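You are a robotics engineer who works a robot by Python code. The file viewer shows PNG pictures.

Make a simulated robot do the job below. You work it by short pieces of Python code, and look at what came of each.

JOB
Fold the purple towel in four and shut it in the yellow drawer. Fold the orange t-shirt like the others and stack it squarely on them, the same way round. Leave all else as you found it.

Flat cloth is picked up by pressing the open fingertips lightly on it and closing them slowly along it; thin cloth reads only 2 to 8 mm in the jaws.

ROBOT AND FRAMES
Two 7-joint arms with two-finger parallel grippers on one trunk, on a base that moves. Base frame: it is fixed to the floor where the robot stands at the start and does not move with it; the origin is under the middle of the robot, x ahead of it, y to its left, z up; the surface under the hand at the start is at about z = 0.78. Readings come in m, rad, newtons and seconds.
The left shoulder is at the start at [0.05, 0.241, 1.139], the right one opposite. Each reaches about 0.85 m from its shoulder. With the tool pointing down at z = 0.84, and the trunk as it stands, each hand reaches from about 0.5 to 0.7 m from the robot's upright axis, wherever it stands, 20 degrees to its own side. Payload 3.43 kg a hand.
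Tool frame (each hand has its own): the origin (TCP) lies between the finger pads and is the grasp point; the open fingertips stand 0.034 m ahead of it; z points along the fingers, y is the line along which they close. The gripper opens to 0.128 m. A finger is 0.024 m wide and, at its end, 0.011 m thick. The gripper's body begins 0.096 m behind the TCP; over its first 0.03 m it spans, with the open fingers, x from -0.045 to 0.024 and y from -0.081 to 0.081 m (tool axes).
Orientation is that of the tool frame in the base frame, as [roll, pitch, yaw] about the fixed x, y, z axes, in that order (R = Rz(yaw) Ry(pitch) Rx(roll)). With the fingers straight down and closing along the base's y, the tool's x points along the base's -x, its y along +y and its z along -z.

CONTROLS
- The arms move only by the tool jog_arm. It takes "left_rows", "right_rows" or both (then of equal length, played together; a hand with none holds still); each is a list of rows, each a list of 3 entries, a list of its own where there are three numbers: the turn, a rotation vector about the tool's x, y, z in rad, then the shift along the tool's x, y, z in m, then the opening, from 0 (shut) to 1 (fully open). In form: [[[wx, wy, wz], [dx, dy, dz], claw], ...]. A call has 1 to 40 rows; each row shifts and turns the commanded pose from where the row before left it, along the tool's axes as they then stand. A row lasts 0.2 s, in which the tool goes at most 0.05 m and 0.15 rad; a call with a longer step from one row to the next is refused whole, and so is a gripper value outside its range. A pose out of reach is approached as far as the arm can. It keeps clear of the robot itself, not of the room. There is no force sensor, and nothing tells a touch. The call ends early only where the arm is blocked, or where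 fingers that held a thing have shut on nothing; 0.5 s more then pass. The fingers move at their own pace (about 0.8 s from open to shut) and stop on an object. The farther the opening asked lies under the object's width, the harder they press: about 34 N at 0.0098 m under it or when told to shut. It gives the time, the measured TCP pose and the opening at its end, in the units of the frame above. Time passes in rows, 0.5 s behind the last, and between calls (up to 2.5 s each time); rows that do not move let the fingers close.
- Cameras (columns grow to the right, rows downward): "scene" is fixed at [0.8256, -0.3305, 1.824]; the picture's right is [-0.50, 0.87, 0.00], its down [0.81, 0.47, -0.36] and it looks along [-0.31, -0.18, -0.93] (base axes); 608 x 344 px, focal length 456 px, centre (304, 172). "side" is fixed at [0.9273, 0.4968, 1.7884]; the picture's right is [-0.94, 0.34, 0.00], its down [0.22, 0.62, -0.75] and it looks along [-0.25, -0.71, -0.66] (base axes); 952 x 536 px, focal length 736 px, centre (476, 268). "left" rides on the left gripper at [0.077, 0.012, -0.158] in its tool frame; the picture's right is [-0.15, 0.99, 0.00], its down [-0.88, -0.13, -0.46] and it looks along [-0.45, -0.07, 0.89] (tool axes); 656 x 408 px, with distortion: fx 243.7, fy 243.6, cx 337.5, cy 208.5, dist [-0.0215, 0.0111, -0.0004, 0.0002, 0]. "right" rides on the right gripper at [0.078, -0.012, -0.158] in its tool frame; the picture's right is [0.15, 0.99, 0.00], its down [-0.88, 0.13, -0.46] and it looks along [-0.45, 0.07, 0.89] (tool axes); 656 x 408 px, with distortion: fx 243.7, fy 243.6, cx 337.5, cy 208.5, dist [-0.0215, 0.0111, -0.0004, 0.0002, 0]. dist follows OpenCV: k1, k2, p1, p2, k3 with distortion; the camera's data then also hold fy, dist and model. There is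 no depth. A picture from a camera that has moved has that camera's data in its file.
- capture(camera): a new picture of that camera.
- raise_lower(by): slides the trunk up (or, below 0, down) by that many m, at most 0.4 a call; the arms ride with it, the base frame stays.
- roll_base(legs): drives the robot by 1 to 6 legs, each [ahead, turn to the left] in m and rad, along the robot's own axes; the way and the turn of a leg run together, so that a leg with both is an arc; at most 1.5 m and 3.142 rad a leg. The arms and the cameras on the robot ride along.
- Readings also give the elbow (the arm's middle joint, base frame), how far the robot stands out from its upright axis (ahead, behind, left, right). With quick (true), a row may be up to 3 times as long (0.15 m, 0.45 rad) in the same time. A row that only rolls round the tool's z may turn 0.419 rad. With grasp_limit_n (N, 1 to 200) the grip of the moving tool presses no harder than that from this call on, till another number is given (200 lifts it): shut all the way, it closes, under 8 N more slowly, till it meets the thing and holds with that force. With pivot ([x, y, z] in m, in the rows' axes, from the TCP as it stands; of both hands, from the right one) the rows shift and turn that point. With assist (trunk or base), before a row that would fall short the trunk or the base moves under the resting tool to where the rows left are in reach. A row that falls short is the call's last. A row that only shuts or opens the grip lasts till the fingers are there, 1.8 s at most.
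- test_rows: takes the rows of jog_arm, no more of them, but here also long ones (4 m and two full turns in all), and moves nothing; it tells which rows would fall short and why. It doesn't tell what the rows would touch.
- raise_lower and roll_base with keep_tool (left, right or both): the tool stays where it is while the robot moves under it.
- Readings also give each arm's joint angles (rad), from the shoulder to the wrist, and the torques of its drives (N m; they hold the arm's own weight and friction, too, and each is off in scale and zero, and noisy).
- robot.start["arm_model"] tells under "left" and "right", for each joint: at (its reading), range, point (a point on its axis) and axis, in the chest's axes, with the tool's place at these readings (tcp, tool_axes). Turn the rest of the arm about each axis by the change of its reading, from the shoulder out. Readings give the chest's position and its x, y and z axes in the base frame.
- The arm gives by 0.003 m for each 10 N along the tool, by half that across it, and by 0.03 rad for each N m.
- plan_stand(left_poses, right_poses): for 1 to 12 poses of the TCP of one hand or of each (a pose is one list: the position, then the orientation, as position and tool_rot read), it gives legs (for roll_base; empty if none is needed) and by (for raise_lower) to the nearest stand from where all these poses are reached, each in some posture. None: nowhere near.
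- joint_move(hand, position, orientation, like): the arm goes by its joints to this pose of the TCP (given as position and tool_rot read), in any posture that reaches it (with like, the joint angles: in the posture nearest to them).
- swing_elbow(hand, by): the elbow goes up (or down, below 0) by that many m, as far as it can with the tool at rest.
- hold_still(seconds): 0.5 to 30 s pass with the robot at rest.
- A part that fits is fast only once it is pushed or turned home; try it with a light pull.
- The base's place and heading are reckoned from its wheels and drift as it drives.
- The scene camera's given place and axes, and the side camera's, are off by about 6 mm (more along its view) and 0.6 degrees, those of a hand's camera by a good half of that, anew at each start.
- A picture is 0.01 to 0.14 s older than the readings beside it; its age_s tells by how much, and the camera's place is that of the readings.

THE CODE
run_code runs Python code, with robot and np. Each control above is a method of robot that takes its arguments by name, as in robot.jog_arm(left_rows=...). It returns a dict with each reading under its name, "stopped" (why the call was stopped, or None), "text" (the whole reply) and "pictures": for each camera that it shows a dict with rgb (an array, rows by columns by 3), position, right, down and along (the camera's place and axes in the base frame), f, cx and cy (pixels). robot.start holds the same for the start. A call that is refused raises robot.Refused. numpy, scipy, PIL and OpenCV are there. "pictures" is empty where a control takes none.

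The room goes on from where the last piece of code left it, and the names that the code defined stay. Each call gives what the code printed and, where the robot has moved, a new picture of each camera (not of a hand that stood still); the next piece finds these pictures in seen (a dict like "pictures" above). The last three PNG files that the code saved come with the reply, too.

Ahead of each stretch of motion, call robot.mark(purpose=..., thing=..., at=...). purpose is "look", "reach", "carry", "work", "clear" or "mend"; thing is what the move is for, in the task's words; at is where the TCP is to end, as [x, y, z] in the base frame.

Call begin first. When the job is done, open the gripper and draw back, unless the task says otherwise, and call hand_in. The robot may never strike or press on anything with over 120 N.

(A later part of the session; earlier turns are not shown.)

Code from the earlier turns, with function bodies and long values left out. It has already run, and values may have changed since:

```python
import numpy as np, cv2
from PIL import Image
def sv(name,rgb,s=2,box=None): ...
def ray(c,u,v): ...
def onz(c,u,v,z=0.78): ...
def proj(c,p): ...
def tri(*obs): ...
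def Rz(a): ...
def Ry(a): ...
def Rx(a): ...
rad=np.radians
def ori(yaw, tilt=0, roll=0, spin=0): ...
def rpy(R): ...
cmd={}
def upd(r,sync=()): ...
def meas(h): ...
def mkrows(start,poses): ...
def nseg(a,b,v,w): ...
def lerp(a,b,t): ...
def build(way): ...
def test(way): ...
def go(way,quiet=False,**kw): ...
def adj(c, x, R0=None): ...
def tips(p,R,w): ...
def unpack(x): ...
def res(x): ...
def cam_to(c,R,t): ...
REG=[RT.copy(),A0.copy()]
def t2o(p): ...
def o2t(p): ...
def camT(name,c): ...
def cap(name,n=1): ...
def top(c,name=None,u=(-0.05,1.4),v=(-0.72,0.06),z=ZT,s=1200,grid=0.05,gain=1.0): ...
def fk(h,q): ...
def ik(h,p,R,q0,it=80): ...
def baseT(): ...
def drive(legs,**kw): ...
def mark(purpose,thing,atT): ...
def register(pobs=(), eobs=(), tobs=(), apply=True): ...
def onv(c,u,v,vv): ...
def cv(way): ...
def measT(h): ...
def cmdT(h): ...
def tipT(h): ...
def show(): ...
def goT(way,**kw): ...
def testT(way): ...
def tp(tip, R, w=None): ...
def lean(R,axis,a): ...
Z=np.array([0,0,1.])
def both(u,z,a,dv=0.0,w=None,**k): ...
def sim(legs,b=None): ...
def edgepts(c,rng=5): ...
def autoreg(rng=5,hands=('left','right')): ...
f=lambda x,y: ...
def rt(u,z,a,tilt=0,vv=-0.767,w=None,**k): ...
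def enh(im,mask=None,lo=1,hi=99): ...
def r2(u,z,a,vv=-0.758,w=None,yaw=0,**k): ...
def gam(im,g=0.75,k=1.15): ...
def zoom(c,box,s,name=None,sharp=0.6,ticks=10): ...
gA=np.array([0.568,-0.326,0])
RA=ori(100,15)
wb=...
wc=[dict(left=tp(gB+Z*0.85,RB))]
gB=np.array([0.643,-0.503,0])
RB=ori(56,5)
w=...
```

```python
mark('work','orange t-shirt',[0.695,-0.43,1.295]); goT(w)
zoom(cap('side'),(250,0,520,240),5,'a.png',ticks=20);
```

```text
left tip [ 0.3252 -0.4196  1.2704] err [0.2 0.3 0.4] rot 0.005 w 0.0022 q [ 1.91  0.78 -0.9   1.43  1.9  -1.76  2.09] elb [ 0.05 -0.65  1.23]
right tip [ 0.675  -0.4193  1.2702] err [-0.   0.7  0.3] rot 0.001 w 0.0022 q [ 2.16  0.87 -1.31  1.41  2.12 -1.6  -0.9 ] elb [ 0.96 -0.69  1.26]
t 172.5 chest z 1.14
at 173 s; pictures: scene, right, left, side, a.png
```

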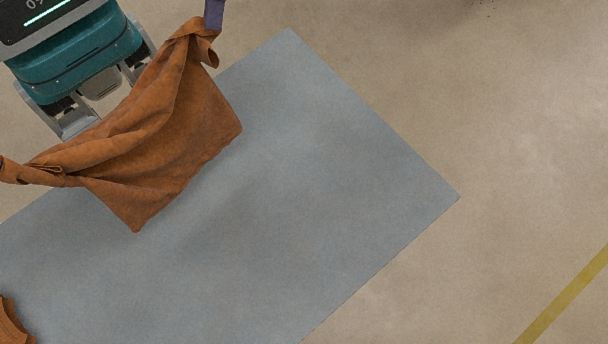

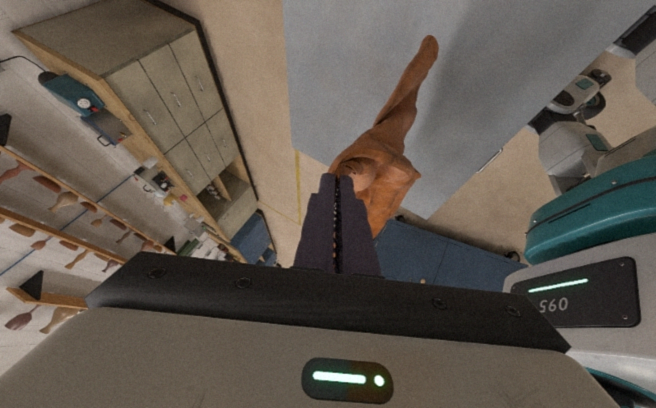

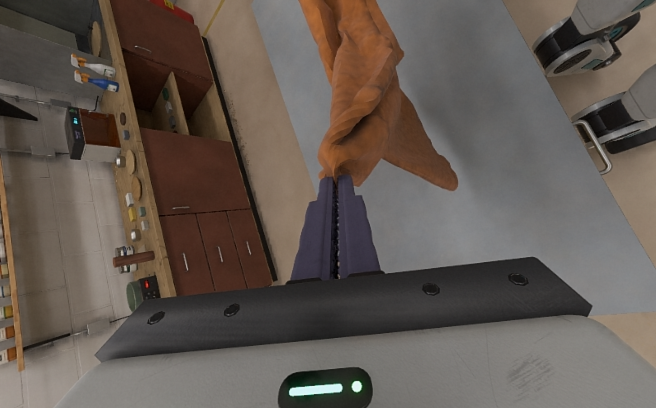

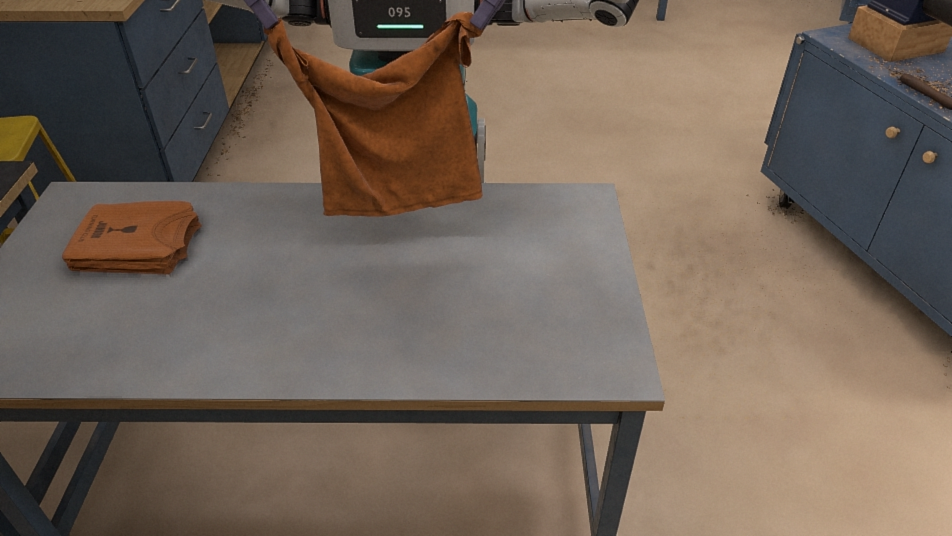

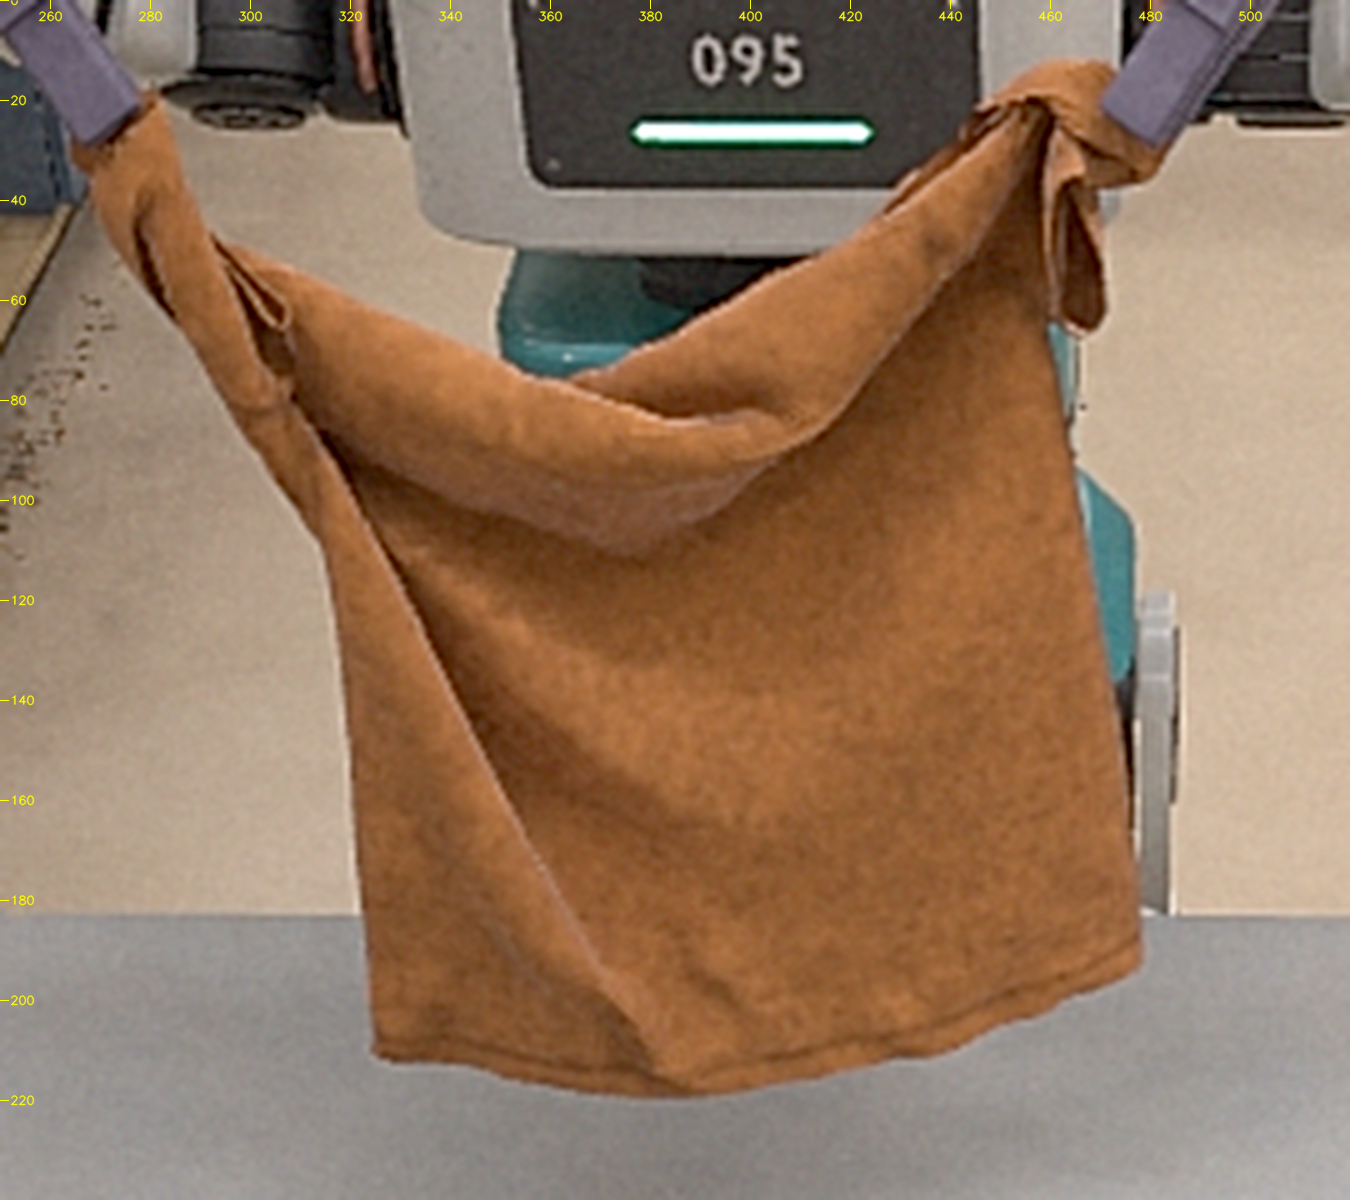

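```python
S4,D4=cap('scene',2),cap('side',2)
zoom(S4,(0,0,260,245),5,'a.png',ticks=20); zoom(D4,(420,0,510,90),10,'b.png'); zoom(cap('left',2),(270,0,480,220),5,'c.png',ticks=20)
print('hem',tri((S4,136,232),(D4,324,214)),tri((S4,242,130),(D4,481,197)))
```

```text
hem (array([ 0.6355, -0.39  ,  0.888 ]), [0.0010957164971809486, 0.0010957164971808387]) (array([ 0.3192, -0.4304,  0.9021]), [0.0013799203380126883, 0.0013799203380126088])
at 176 s; pictures: a.png, b.png, c.png
```

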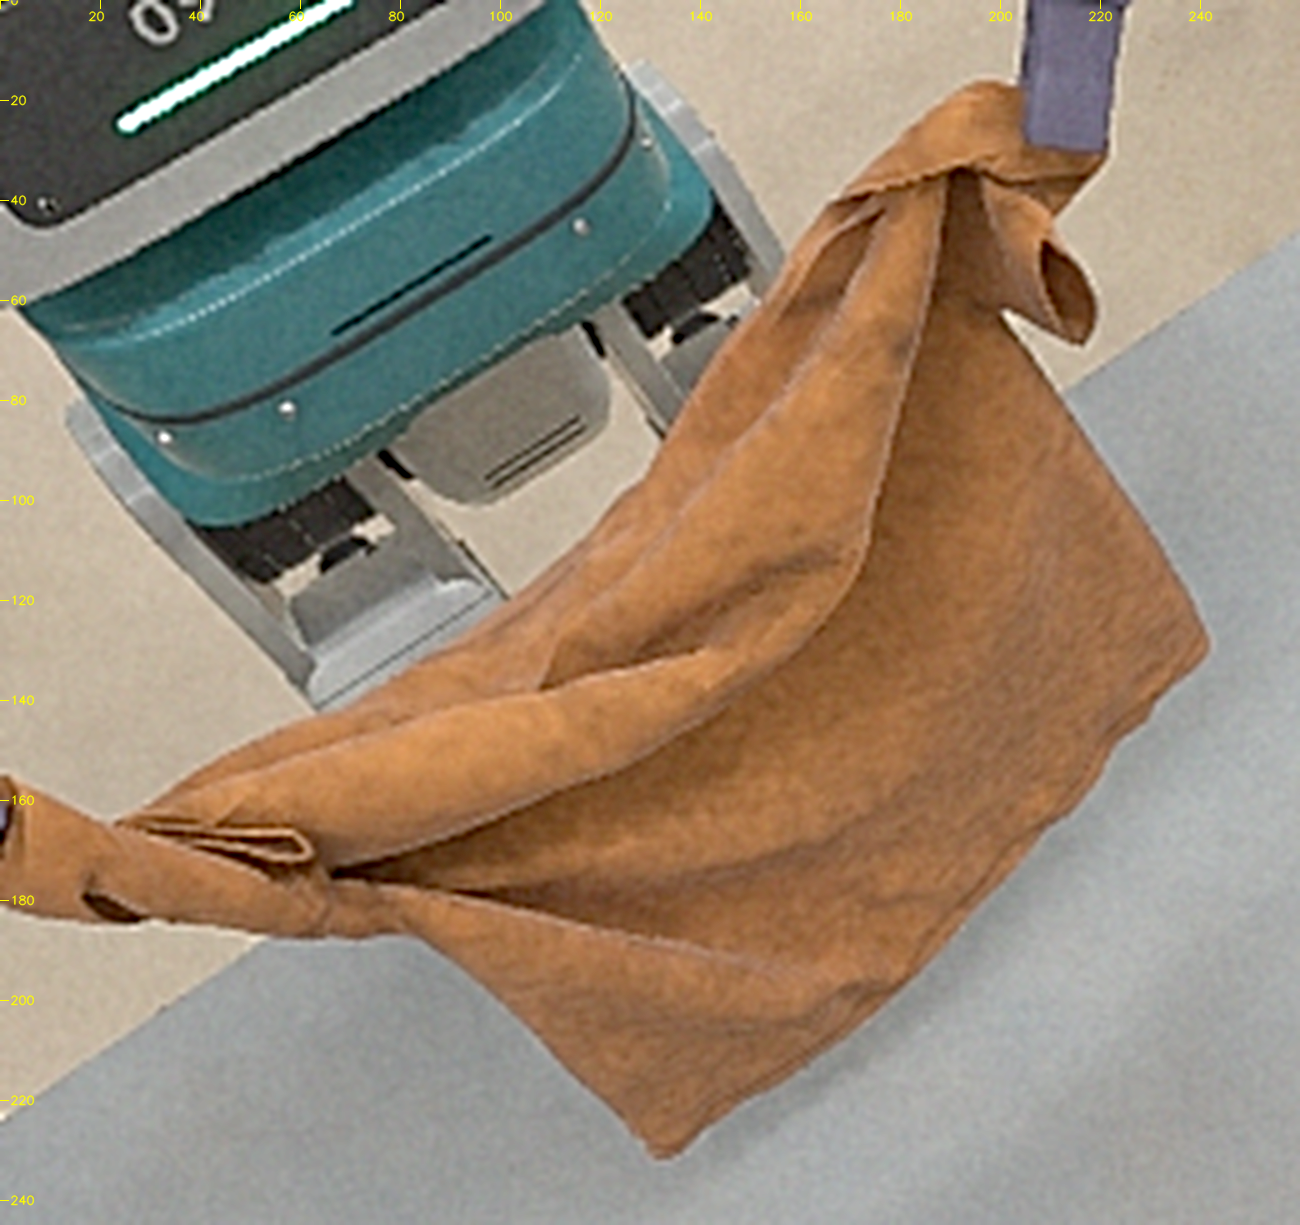

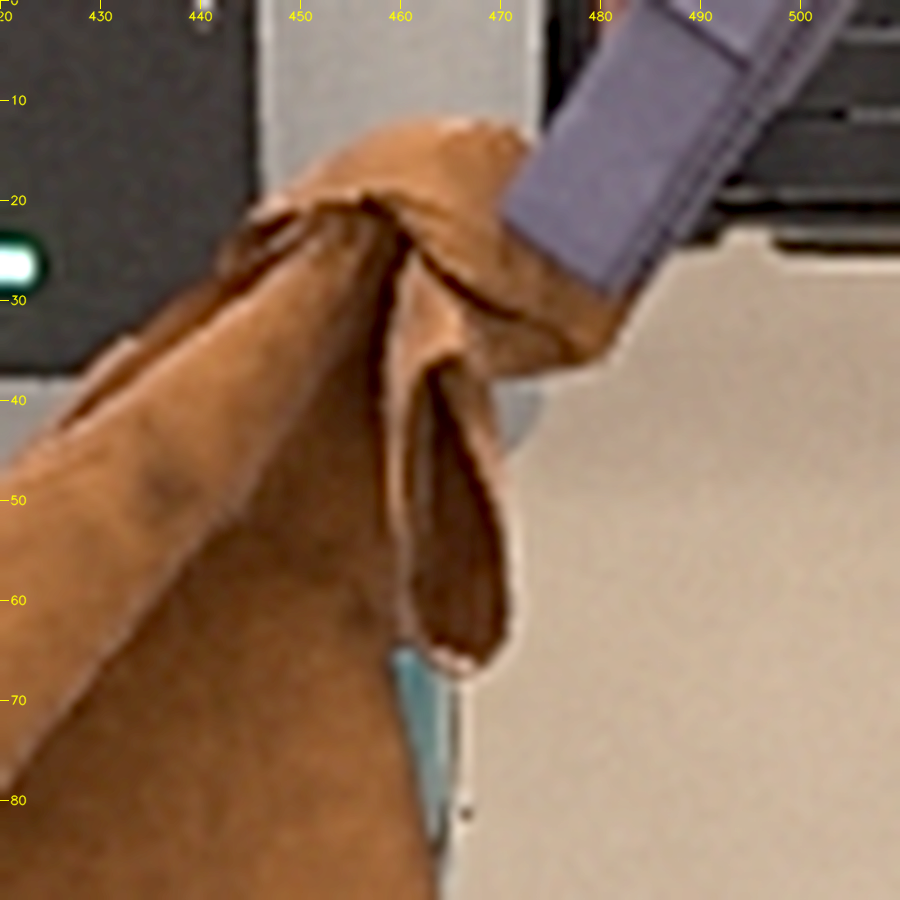

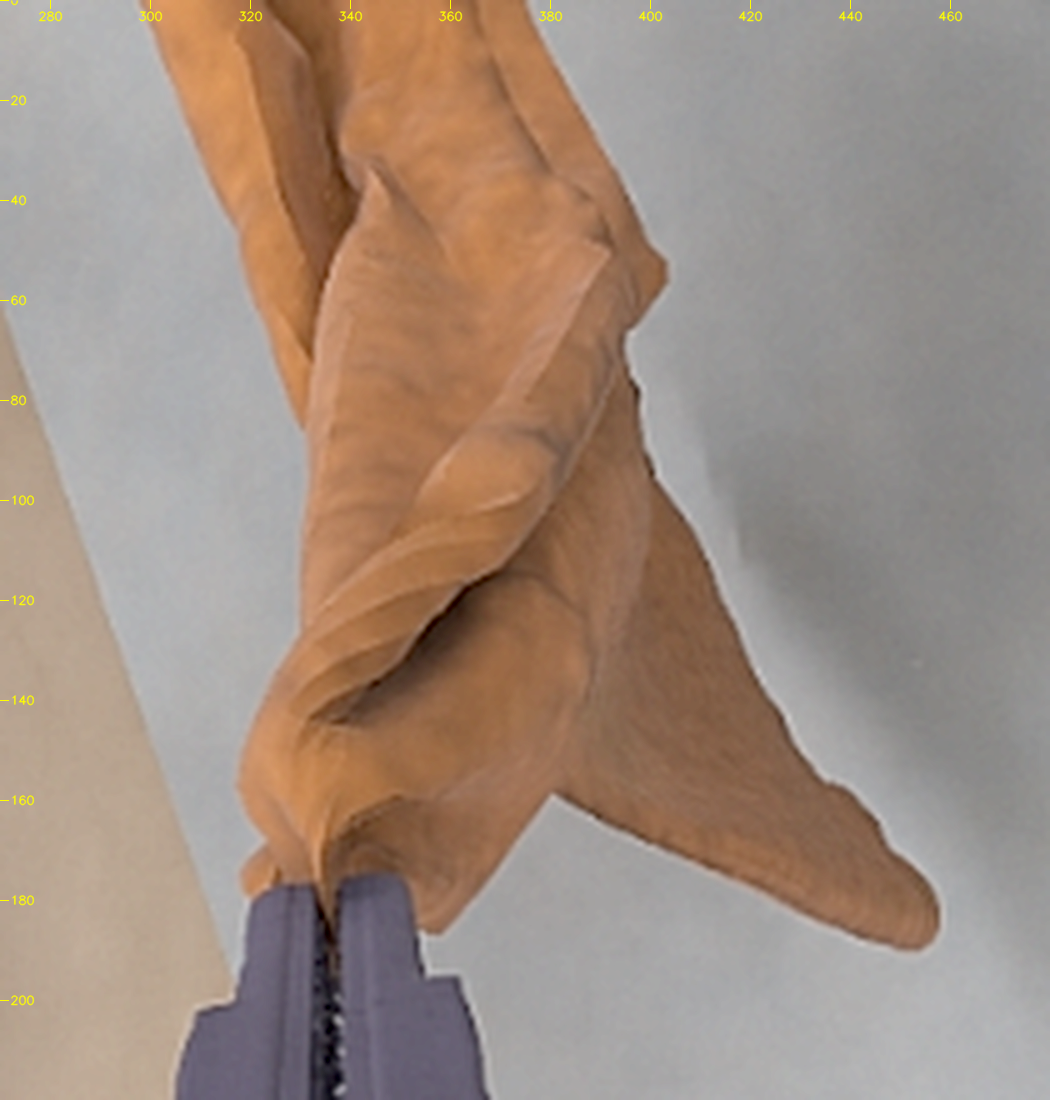

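```python
RLh=lean(lean(ori(165),[0,-1,0],35),[1,0,0],18); RRh=lean(lean(ori(180),[0,1,0],45),[1,0,0],18)
w=[dict(left=tp([0.29,-0.42,1.26],RLh),right=tp([0.71,-0.42,1.26],RRh),v=0.012)]
if testT(w):
    mark('work','orange t-shirt',[0.734,-0.43,1.283]); goT(w)
    zoom(cap('side'),(230,0,530,240),5,'a.png',ticks=20);
```

```text
4 rows; every row is in reach
left tip [ 0.2904 -0.4202  1.2598] err [ 0.5 -0.4 -0.2] rot 0.006 w 0.0022 q [ 1.91  0.78 -0.91  1.29  1.94 -1.88  2.03] elb [ 0.05 -0.65  1.23]
right tip [ 0.7103 -0.4185  1.2613] err [0.4 1.4 1.1] rot 0.005 w 0.0022 q [ 2.05  0.93 -1.26  1.26  2.27 -1.66 -1.02] elb [ 0.97 -0.69  1.24]
t 176.9 chest z 1.14
at 178 s; pictures: scene, right, left, side, a.png
```

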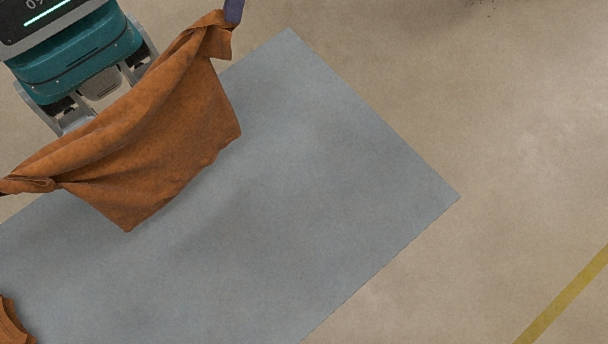

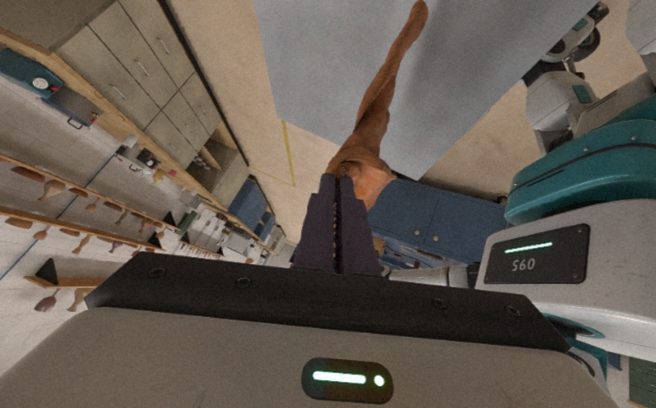

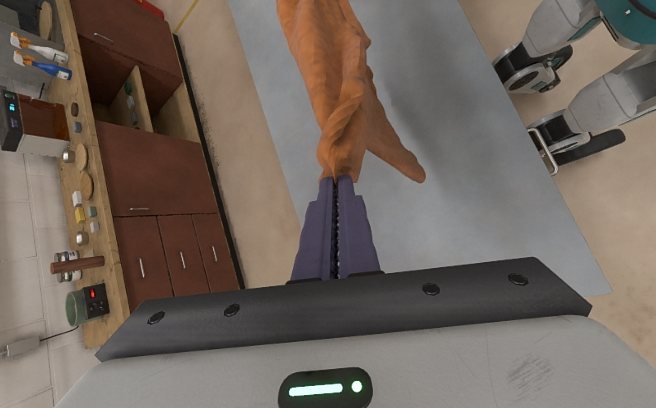

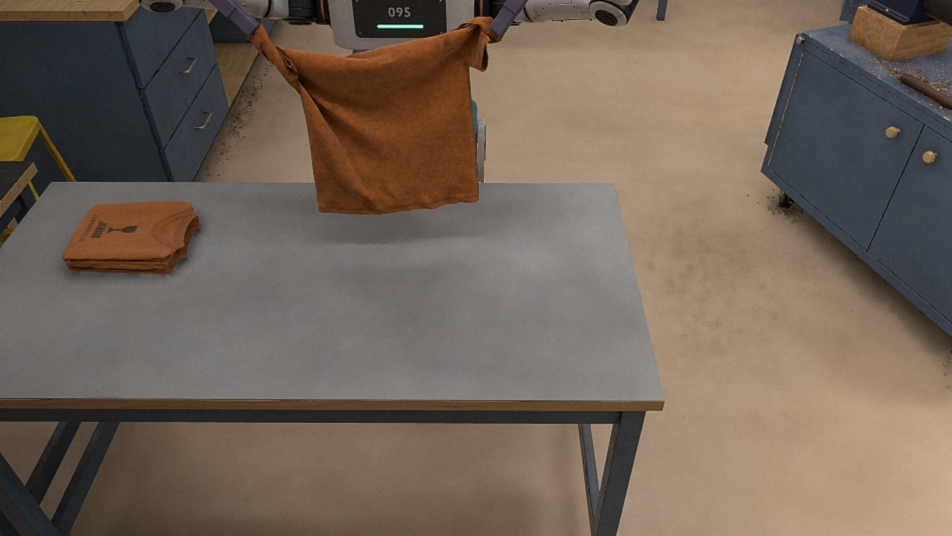

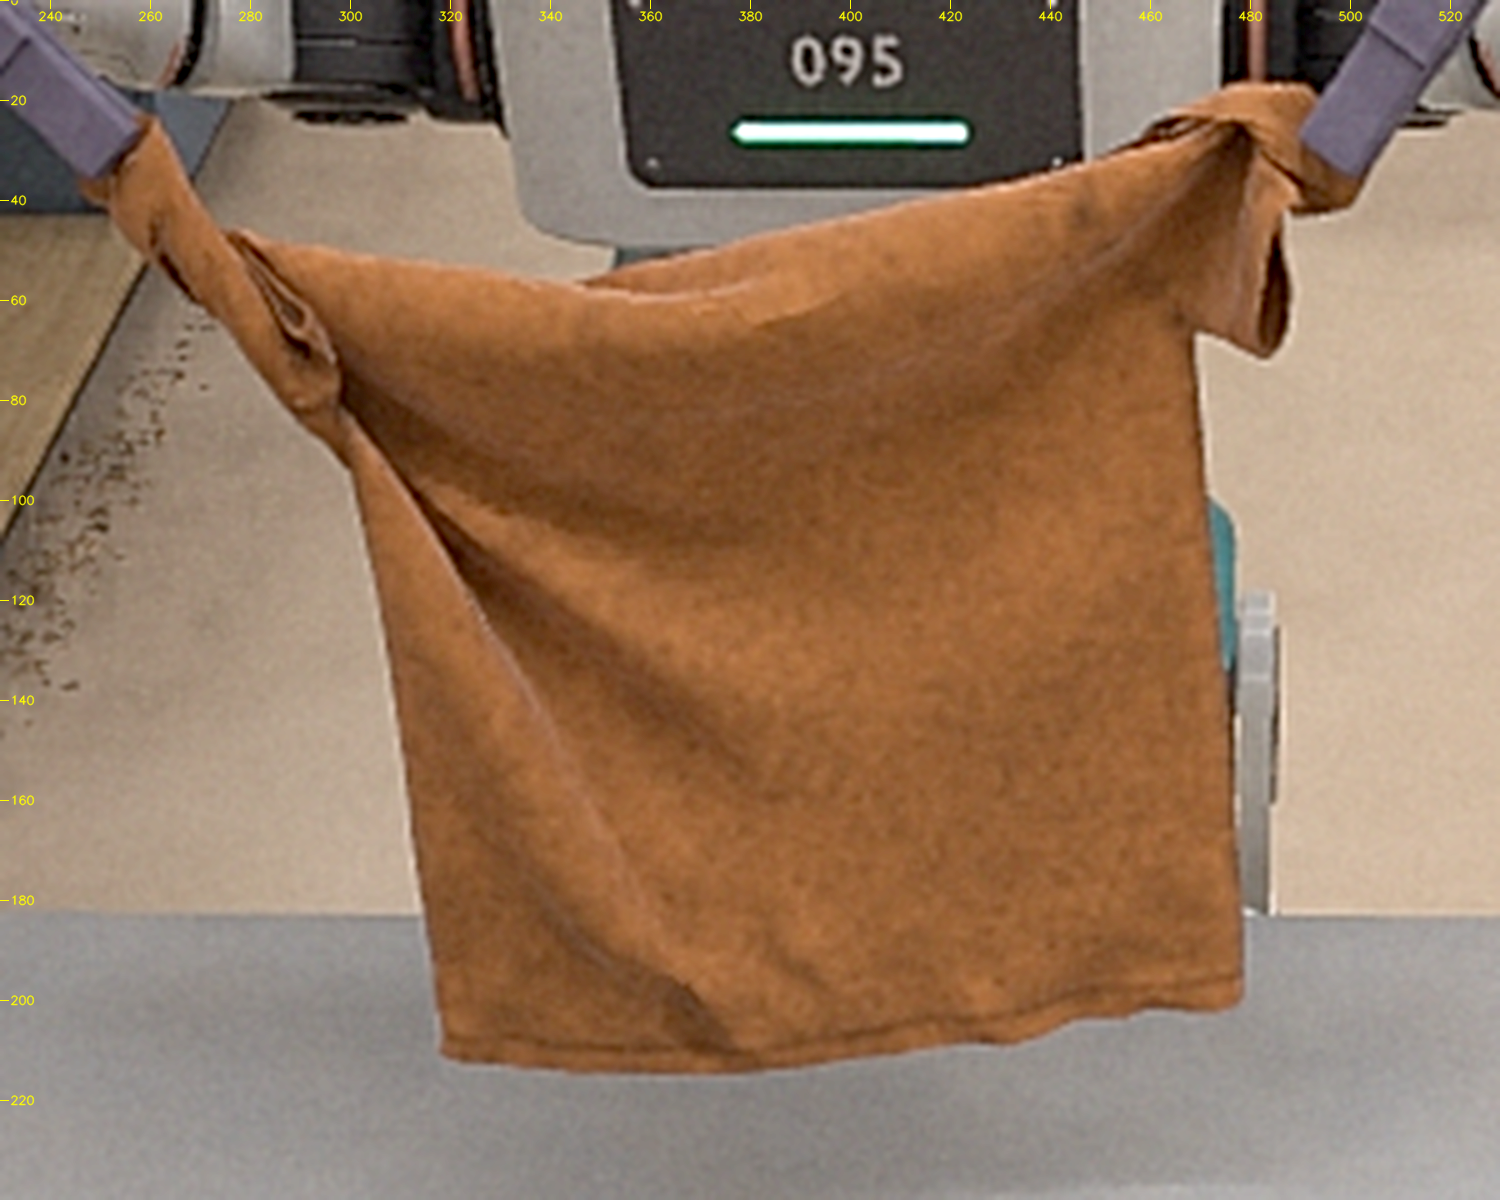

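```python
def hh(vv,z,a,half=0.21,w=None,uc=0.50,inl=35,**k):
    return dict(left=tp([uc-half,vv,z],lean(lean(ori(165),[0,-1,0],inl),[1,0,0],a),w),right=tp([uc+half,vv,z],lean(lean(ori(180),[0,1,0],inl+8),[1,0,0],a),w),**k)
w=[hh(-0.555,1.20,8,v=0.03),hh(-0.56,1.155,8,v=0.025),hh(-0.49,1.105,12,v=0.03),hh(-0.38,1.01,20,v=0.035),hh(-0.27,0.90,30,v=0.035),hh(-0.18,0.815,40,inl=30,v=0.03)]
if testT(w):
    mark('work','orange t-shirt',[0.73,-0.197,0.835]); goT(w)
    top(cap('scene',2),'a.png',u=(0.1,0.9),v=(-0.68,-0.05),s=1500,z=0.787,gain=1.3); top(cap('side',2),'b.png',u=(0.1,0.9),v=(-0.68,-0.05),s=1500,z=0.787,gain=1.3)
```

```text
25 rows; every row is in reach
left tip [ 0.2895 -0.1793  0.8145] err [-0.4  0.7 -0.5] rot 0.005 w 0.0022 q [ 1.08  0.6  -1.07  0.95  1.62 -0.78  1.16] elb [ 0.09 -0.62  1.02]
right tip [ 0.71   -0.1787  0.8155] err [0.  1.4 0.6] rot 0.005 w 0.0022 q [ 1.21  0.57 -1.34  0.69  2.23 -0.82 -2.15] elb [ 0.89 -0.61  1.05]
t 183.3 chest z 1.1397
at 183 s; pictures: scene, right, left, side, a.png, b.png
```

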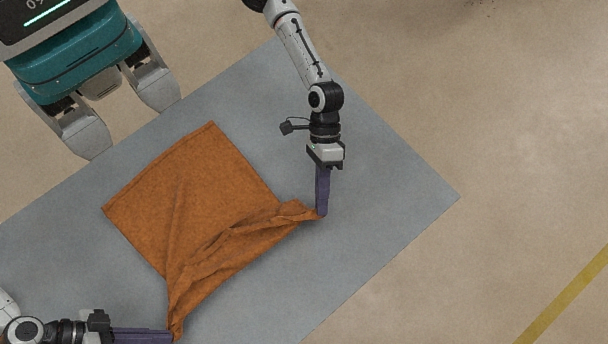

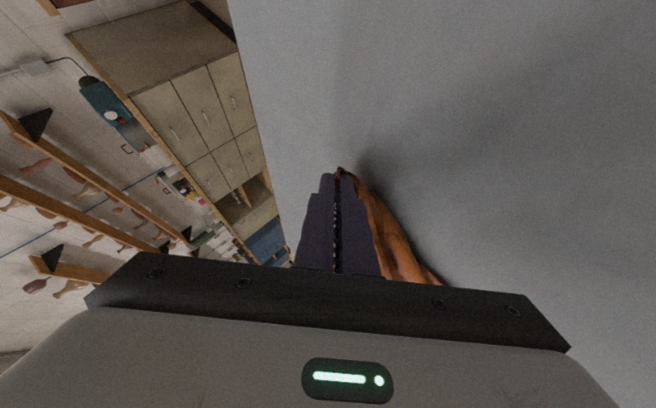

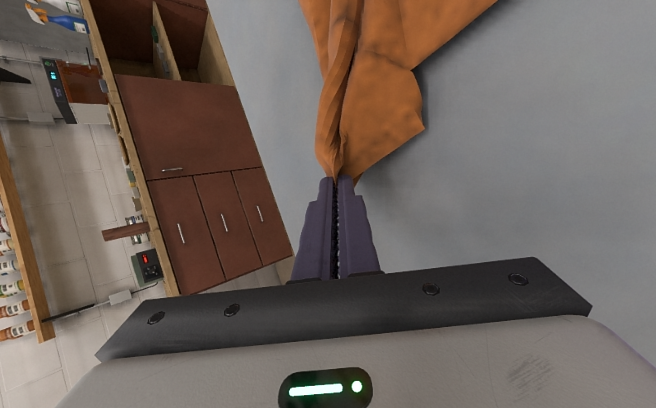

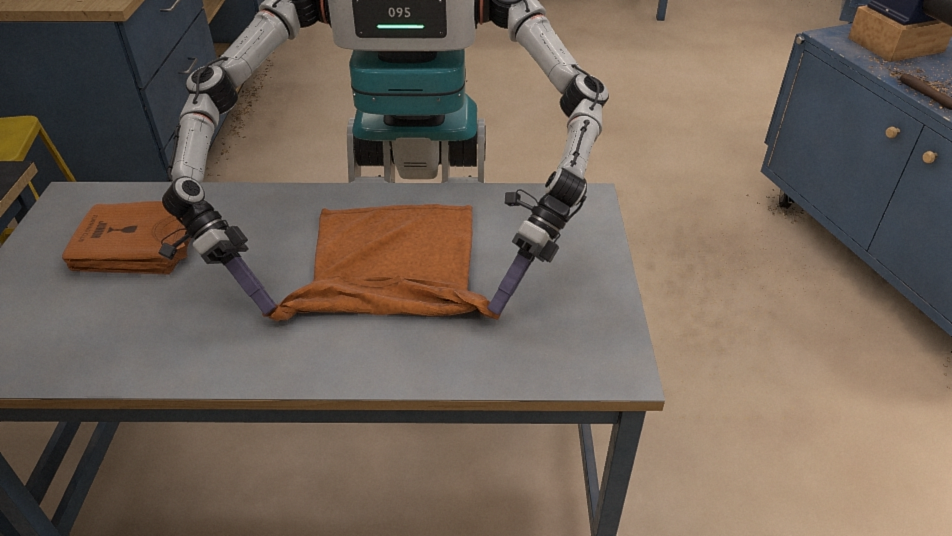

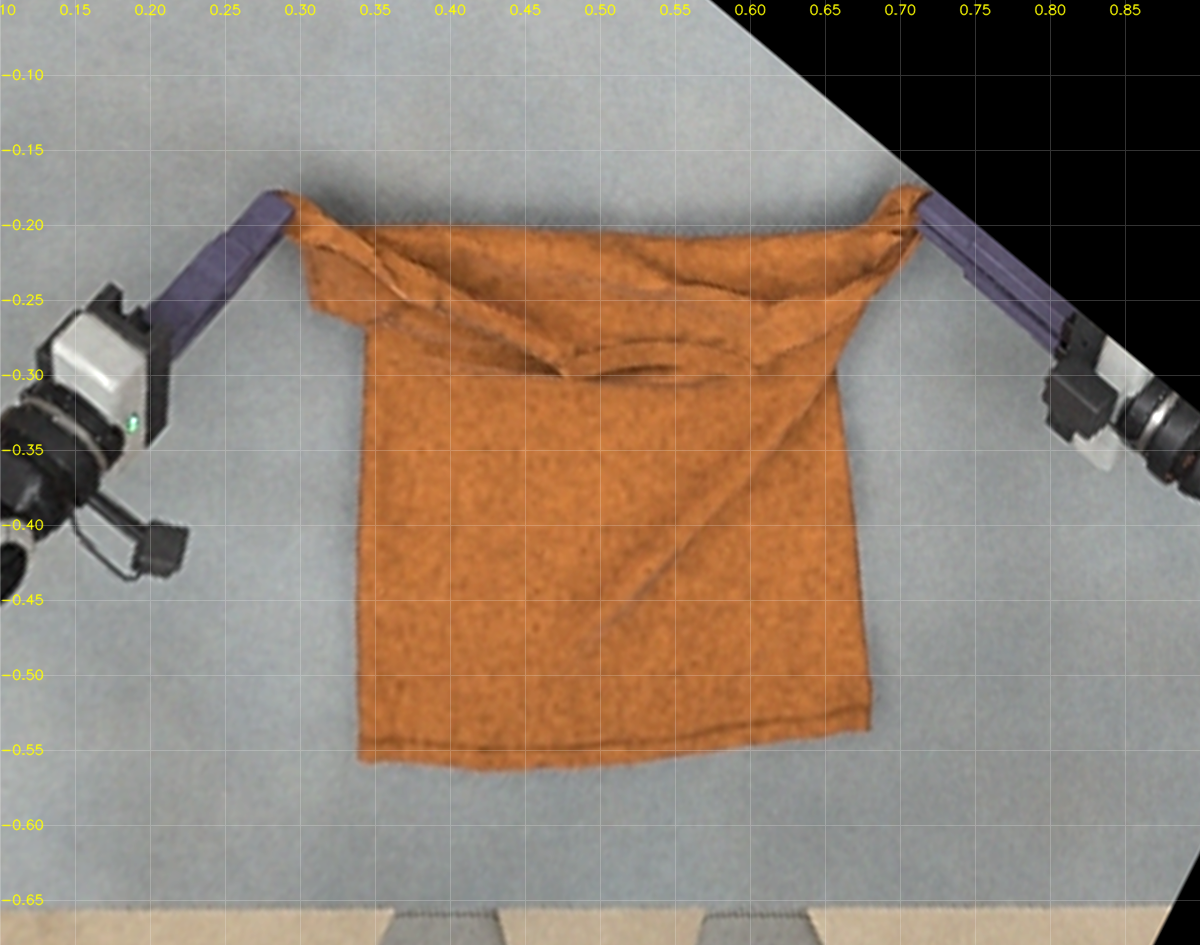

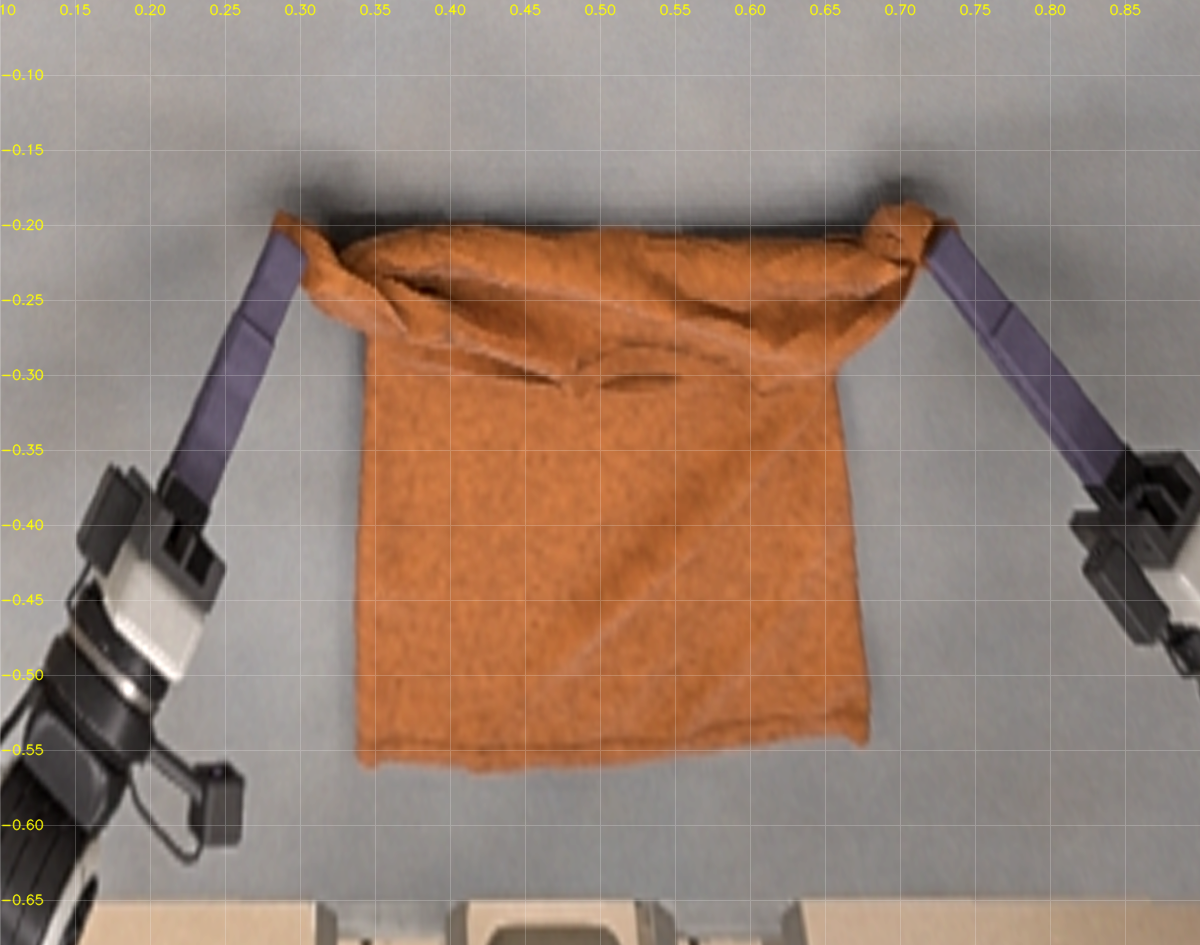

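```python
hl=np.array([0.356,-0.539,0]); hr=np.array([0.662,-0.518,0]); RLp=ori(0,0); RRp=ori(6,0)
wa=[hh(-0.178,0.812,40,inl=30,w=0.03,n=2),hh(-0.195,0.87,38,half=0.235,inl=28,w=0.04,v=0.03)]
wb=[dict(left=tp([0.29,-0.36,0.92],ori(85,15),0.042),right=tp([0.72,-0.36,0.92],ori(95,15),0.042),w=0.145),dict(left=tp(hl+Z*0.825,RLp),right=tp(hr+Z*0.825,RRp),w=0.145)]
def far(u,z,tv,tu,vv=-0.25,w=None): return tp([u,vv,z],lean(lean(ori(90),[1,0,0],tv),[0,1,0],tu),w)
def near(u,z,tv,tu,vv=-0.555,w=None): return tp([u,vv,z],lean(lean(ori(90),[1,0,0],tv),[0,1,0],tu),w)
wc=[dict(left=tp(hl+Z*0.784,RLp),right=tp(hr+Z*0.784,RRp)),
 dict(left=tp([0.35,-0.47,1.02],ori(10,15)),right=tp([0.655,-0.44,1.02],lean(ori(15,0),[1,0,0],12))),
 dict(left=tp([0.29,-0.50,1.25],lean(ori(45,0),[0,-1,0],45)),right=tp([0.53,-0.31,1.25],lean(lean(ori(50,0),[1,0,0],45),[0,1,0],15))),
 dict(left=near(0.25,1.25,5,-50),right=far(0.25,1.25,45,45)),
 dict(left=near(0.35,1.14,5,-35),right=far(0.35,1.14,38,35)),
 dict(left=near(0.55,0.97,3,-15),right=far(0.55,0.97,25,15)),
 dict(left=near(0.725,0.786,0,0),right=far(0.725,0.786,12,0))]
testT(wa+wb)
def testlong(way):
    # the same path in long rows (one row per few steps), so that each waypoint is hit exactly
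    way=cv(way); out=build([dict(s,v=0.12,w=0.35,n=1) for s in way]); n=len(next(iter(out.values())))
    r=robot.test_rows(**{h+'_rows':mkrows(cmd[h],out[h]) for h in out}); print(n,'rows;',r['text']); return 'every row is in reach' in r['text']
try: testlong(wa+wb+wc)
except robot.Refused as e: print(e)
```

```text
28 rows; every row is in reach
30 rows; left hand would fall short: row 30 (row 30: the arm would meet the robot's body; short by 0.065 m and 0.07 rad; no clear posture reaches the last pose from here; it does with the tool turned by [-0.175, -0.489, 0.0] rad about the base axes; with assist the robot looks for a place from which the rows are in reach)
right hand would fall short: row 22 (row 22: the arm would meet the robot's body; short by 0.03 m and 0.052 rad; another posture of the arm reaches the last pose; with assist the robot looks for a place from which the rows are in reach)
at 183 s; pictures: scene, side
```

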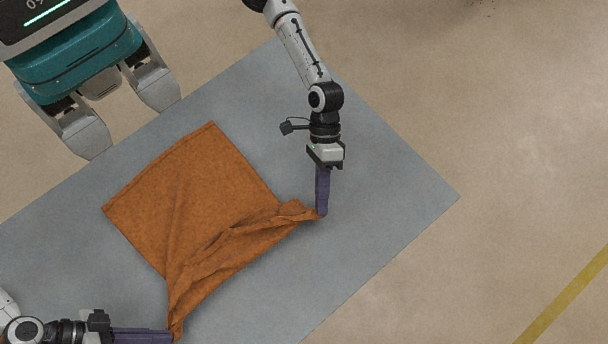

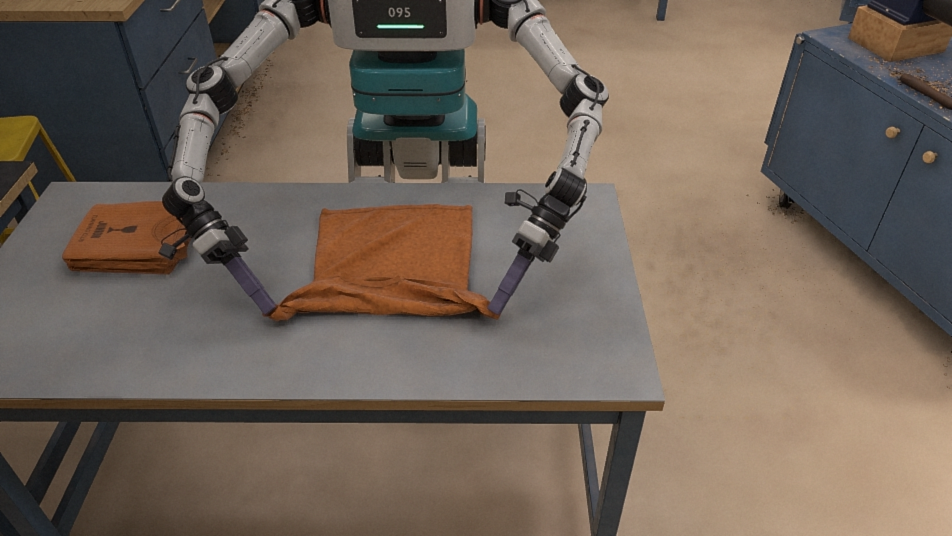

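```python
def P6(t): return [float(a) for a in t2o(t[0])]+rpy(REG[0]@t[1])
def stand(ls,rs):
    r=robot.plan_stand(left_poses=[P6(t) for t in ls],right_poses=[P6(t) for t in rs]); print(r['text'][:400]); return r
for u0,u1,vc in[(0.24,0.70,-0.40),(0.24,0.70,-0.44)]:
    ls=[near(u0,1.22,5,-50,vc-0.152),near((u0+u1)/2,1.02,3,-20,vc-0.152),near(u1,0.786,0,-5,vc-0.152)]
    rs=[far(u0,1.22,55,55,vc+0.152),far((u0+u1)/2,1.02,30,30,vc+0.152),far(u1,0.786,12,0,vc+0.152)]
    print(rs[0][1][:,2]); r=stand(ls,rs); print({k:v for k,v in r.items() if k in('legs','by')})
    if r.get('legs'): print(sim(r['legs']))
```

```text
[-0.4698  0.8192 -0.329 ]
legs: None
by: None
{'legs': None, 'by': None}
[-0.4698  0.8192 -0.329 ]
legs: None
by: None
{'legs': None, 'by': None}
at 183 s; pictures: scene, side
```

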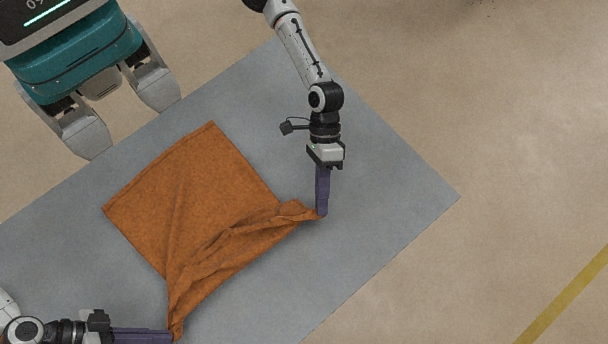

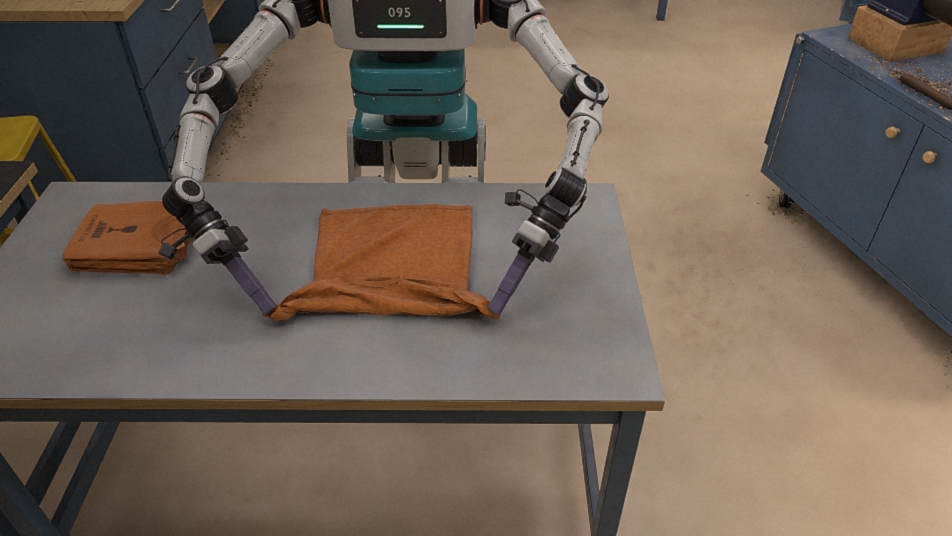

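```python
def asif(way,b):
    # express a path planned for the stand b=(u,v,heading deg) as the same arm motion from the present stand
    x,y,h=baseT(); R=Rz(h-rad(b[2])); out=[]
    for s in way:
        d=dict(s)
        for k in('left','right'):
            if k in s:
                t=(list(s[k])+[None]*3)[:3]
                d[k]=(None if t[0] is None else R@(np.array(t[0])-[b[0],b[1],0])+[x,y,0], None if t[1] is None else R@t[1], t[2])
        out.append(d)
    return out
def testlong(way,v=0.15,w=0.45):
    way=cv(way); idx=[];cur={h:list(cmd[h]) for h in cmd}
    ww=[dict(s,v=v,w=w,n=1) for s in way]
    for i in range(len(ww)): idx.append(len(next(iter(build(ww[:i+1]).values()))))
    out=build(ww)
    try: r=robot.test_rows(**{h+'_rows':mkrows(cmd[h],out[h]) for h in out})
    except robot.Refused as e: print('refused',e); return False
    print(idx,r['text']); return 'every row is in reach' in r['text']
b0=baseT(); b1=(b0[0],b0[1],117)
lift=[dict(left=tp(hl+Z*0.784,RLp),right=tp(hr+Z*0.784,RRp)),
 dict(left=tp([0.35,-0.47,1.02],ori(5,12)),right=tp([0.655,-0.44,1.02],lean(ori(10,0),[1,0,0],12))),
 dict(left=tp([0.335,-0.46,1.27],lean(lean(ori(25,0),[0,-1,0],35),[1,0,0],20)),right=tp([0.615,-0.34,1.27],lean(lean(ori(28,0),[1,0,0],45),[0,1,0],5)))]
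s1=[dict(left=near(0.17,1.25,12,-15),right=far(0.17,1.25,42,50)),dict(left=near(0.25,1.16,8,-20),right=far(0.25,1.16,35,40)),dict(left=near(0.37,1.06,3,-25),right=far(0.37,1.06,30,30))]
s2=[s1[-1],dict(left=near(0.52,0.93,0,-12),right=far(0.52,0.93,22,12)),dict(left=near(0.65,0.786,0,-3),right=far(0.65,0.786,12,0))]
testlong(wb[:1]+lift+asif(s1,b1)+s2)
```

```text
[4, 8, 10, 12, 15, 16, 18, 21, 23, 25] every row is in reach
at 183 s; pictures: scene, side
```

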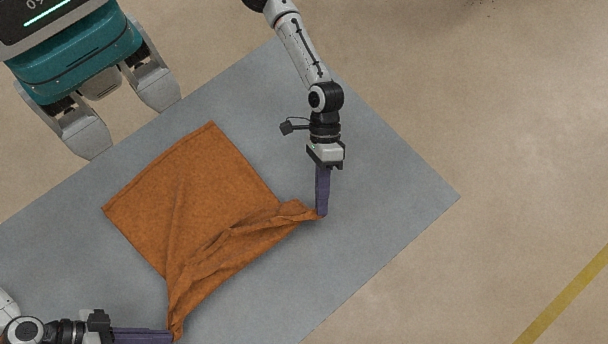

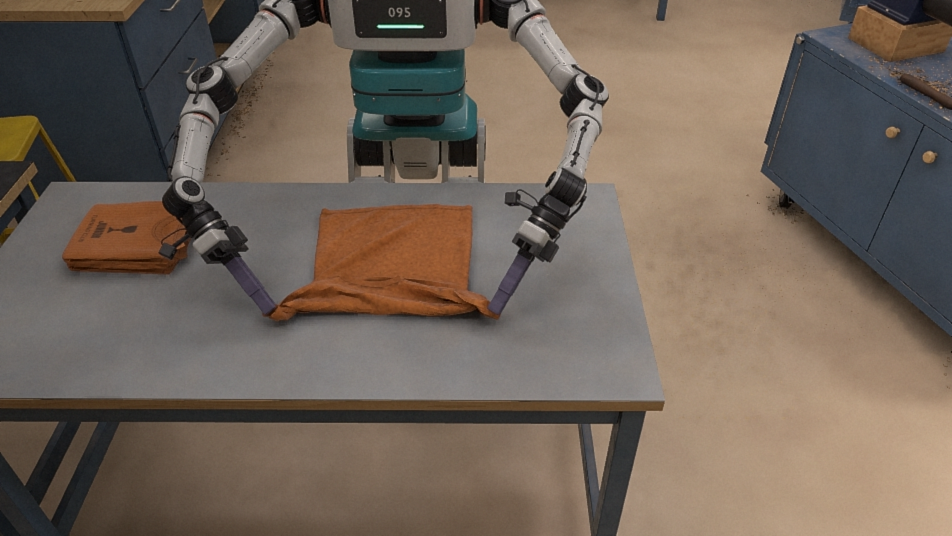

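```python
mark('clear','orange t-shirt',[0.75,-0.21,0.89]); goT(wa,quiet=True)
mark('reach','orange t-shirt',hr+Z*0.859); goT(wb)
cl,cr=cap('left',3),cap('right',3)
a=top(cl,None,u=(0.28,0.48),v=(-0.62,-0.44),z=0.787,s=3500,grid=0.02,gain=1.3); b=top(cr,None,u=(0.54,0.74),v=(-0.62,-0.44),z=0.787,s=3500,grid=0.02,gain=1.3)
Image.fromarray(np.hstack([a[:625],b[:625]])).save('a.png')
top(cap('side',2),'b.png',u=(0.1,0.9),v=(-0.68,-0.05),s=1500,z=0.787,gain=1.3);
```

```text
left tip [ 0.3558 -0.5388  0.825 ] err [-0.1 -0.   0. ] rot 0.008 w 0.0403 q [ 1.4   0.72 -1.54  2.09  1.42 -1.57 -0.2 ] elb [ 0.07 -0.62  1.1 ]
right tip [ 0.6628 -0.5175  0.8254] err [0.9 0.6 0.4] rot 0.005 w 0.0425 q [ 1.88  0.69 -2.09  2.03  1.66 -1.18  2.72] elb [ 0.92 -0.62  1.21]
t 189.8 chest z 1.1409
at 190 s; pictures: scene, right, left, side, a.png, b.png
```

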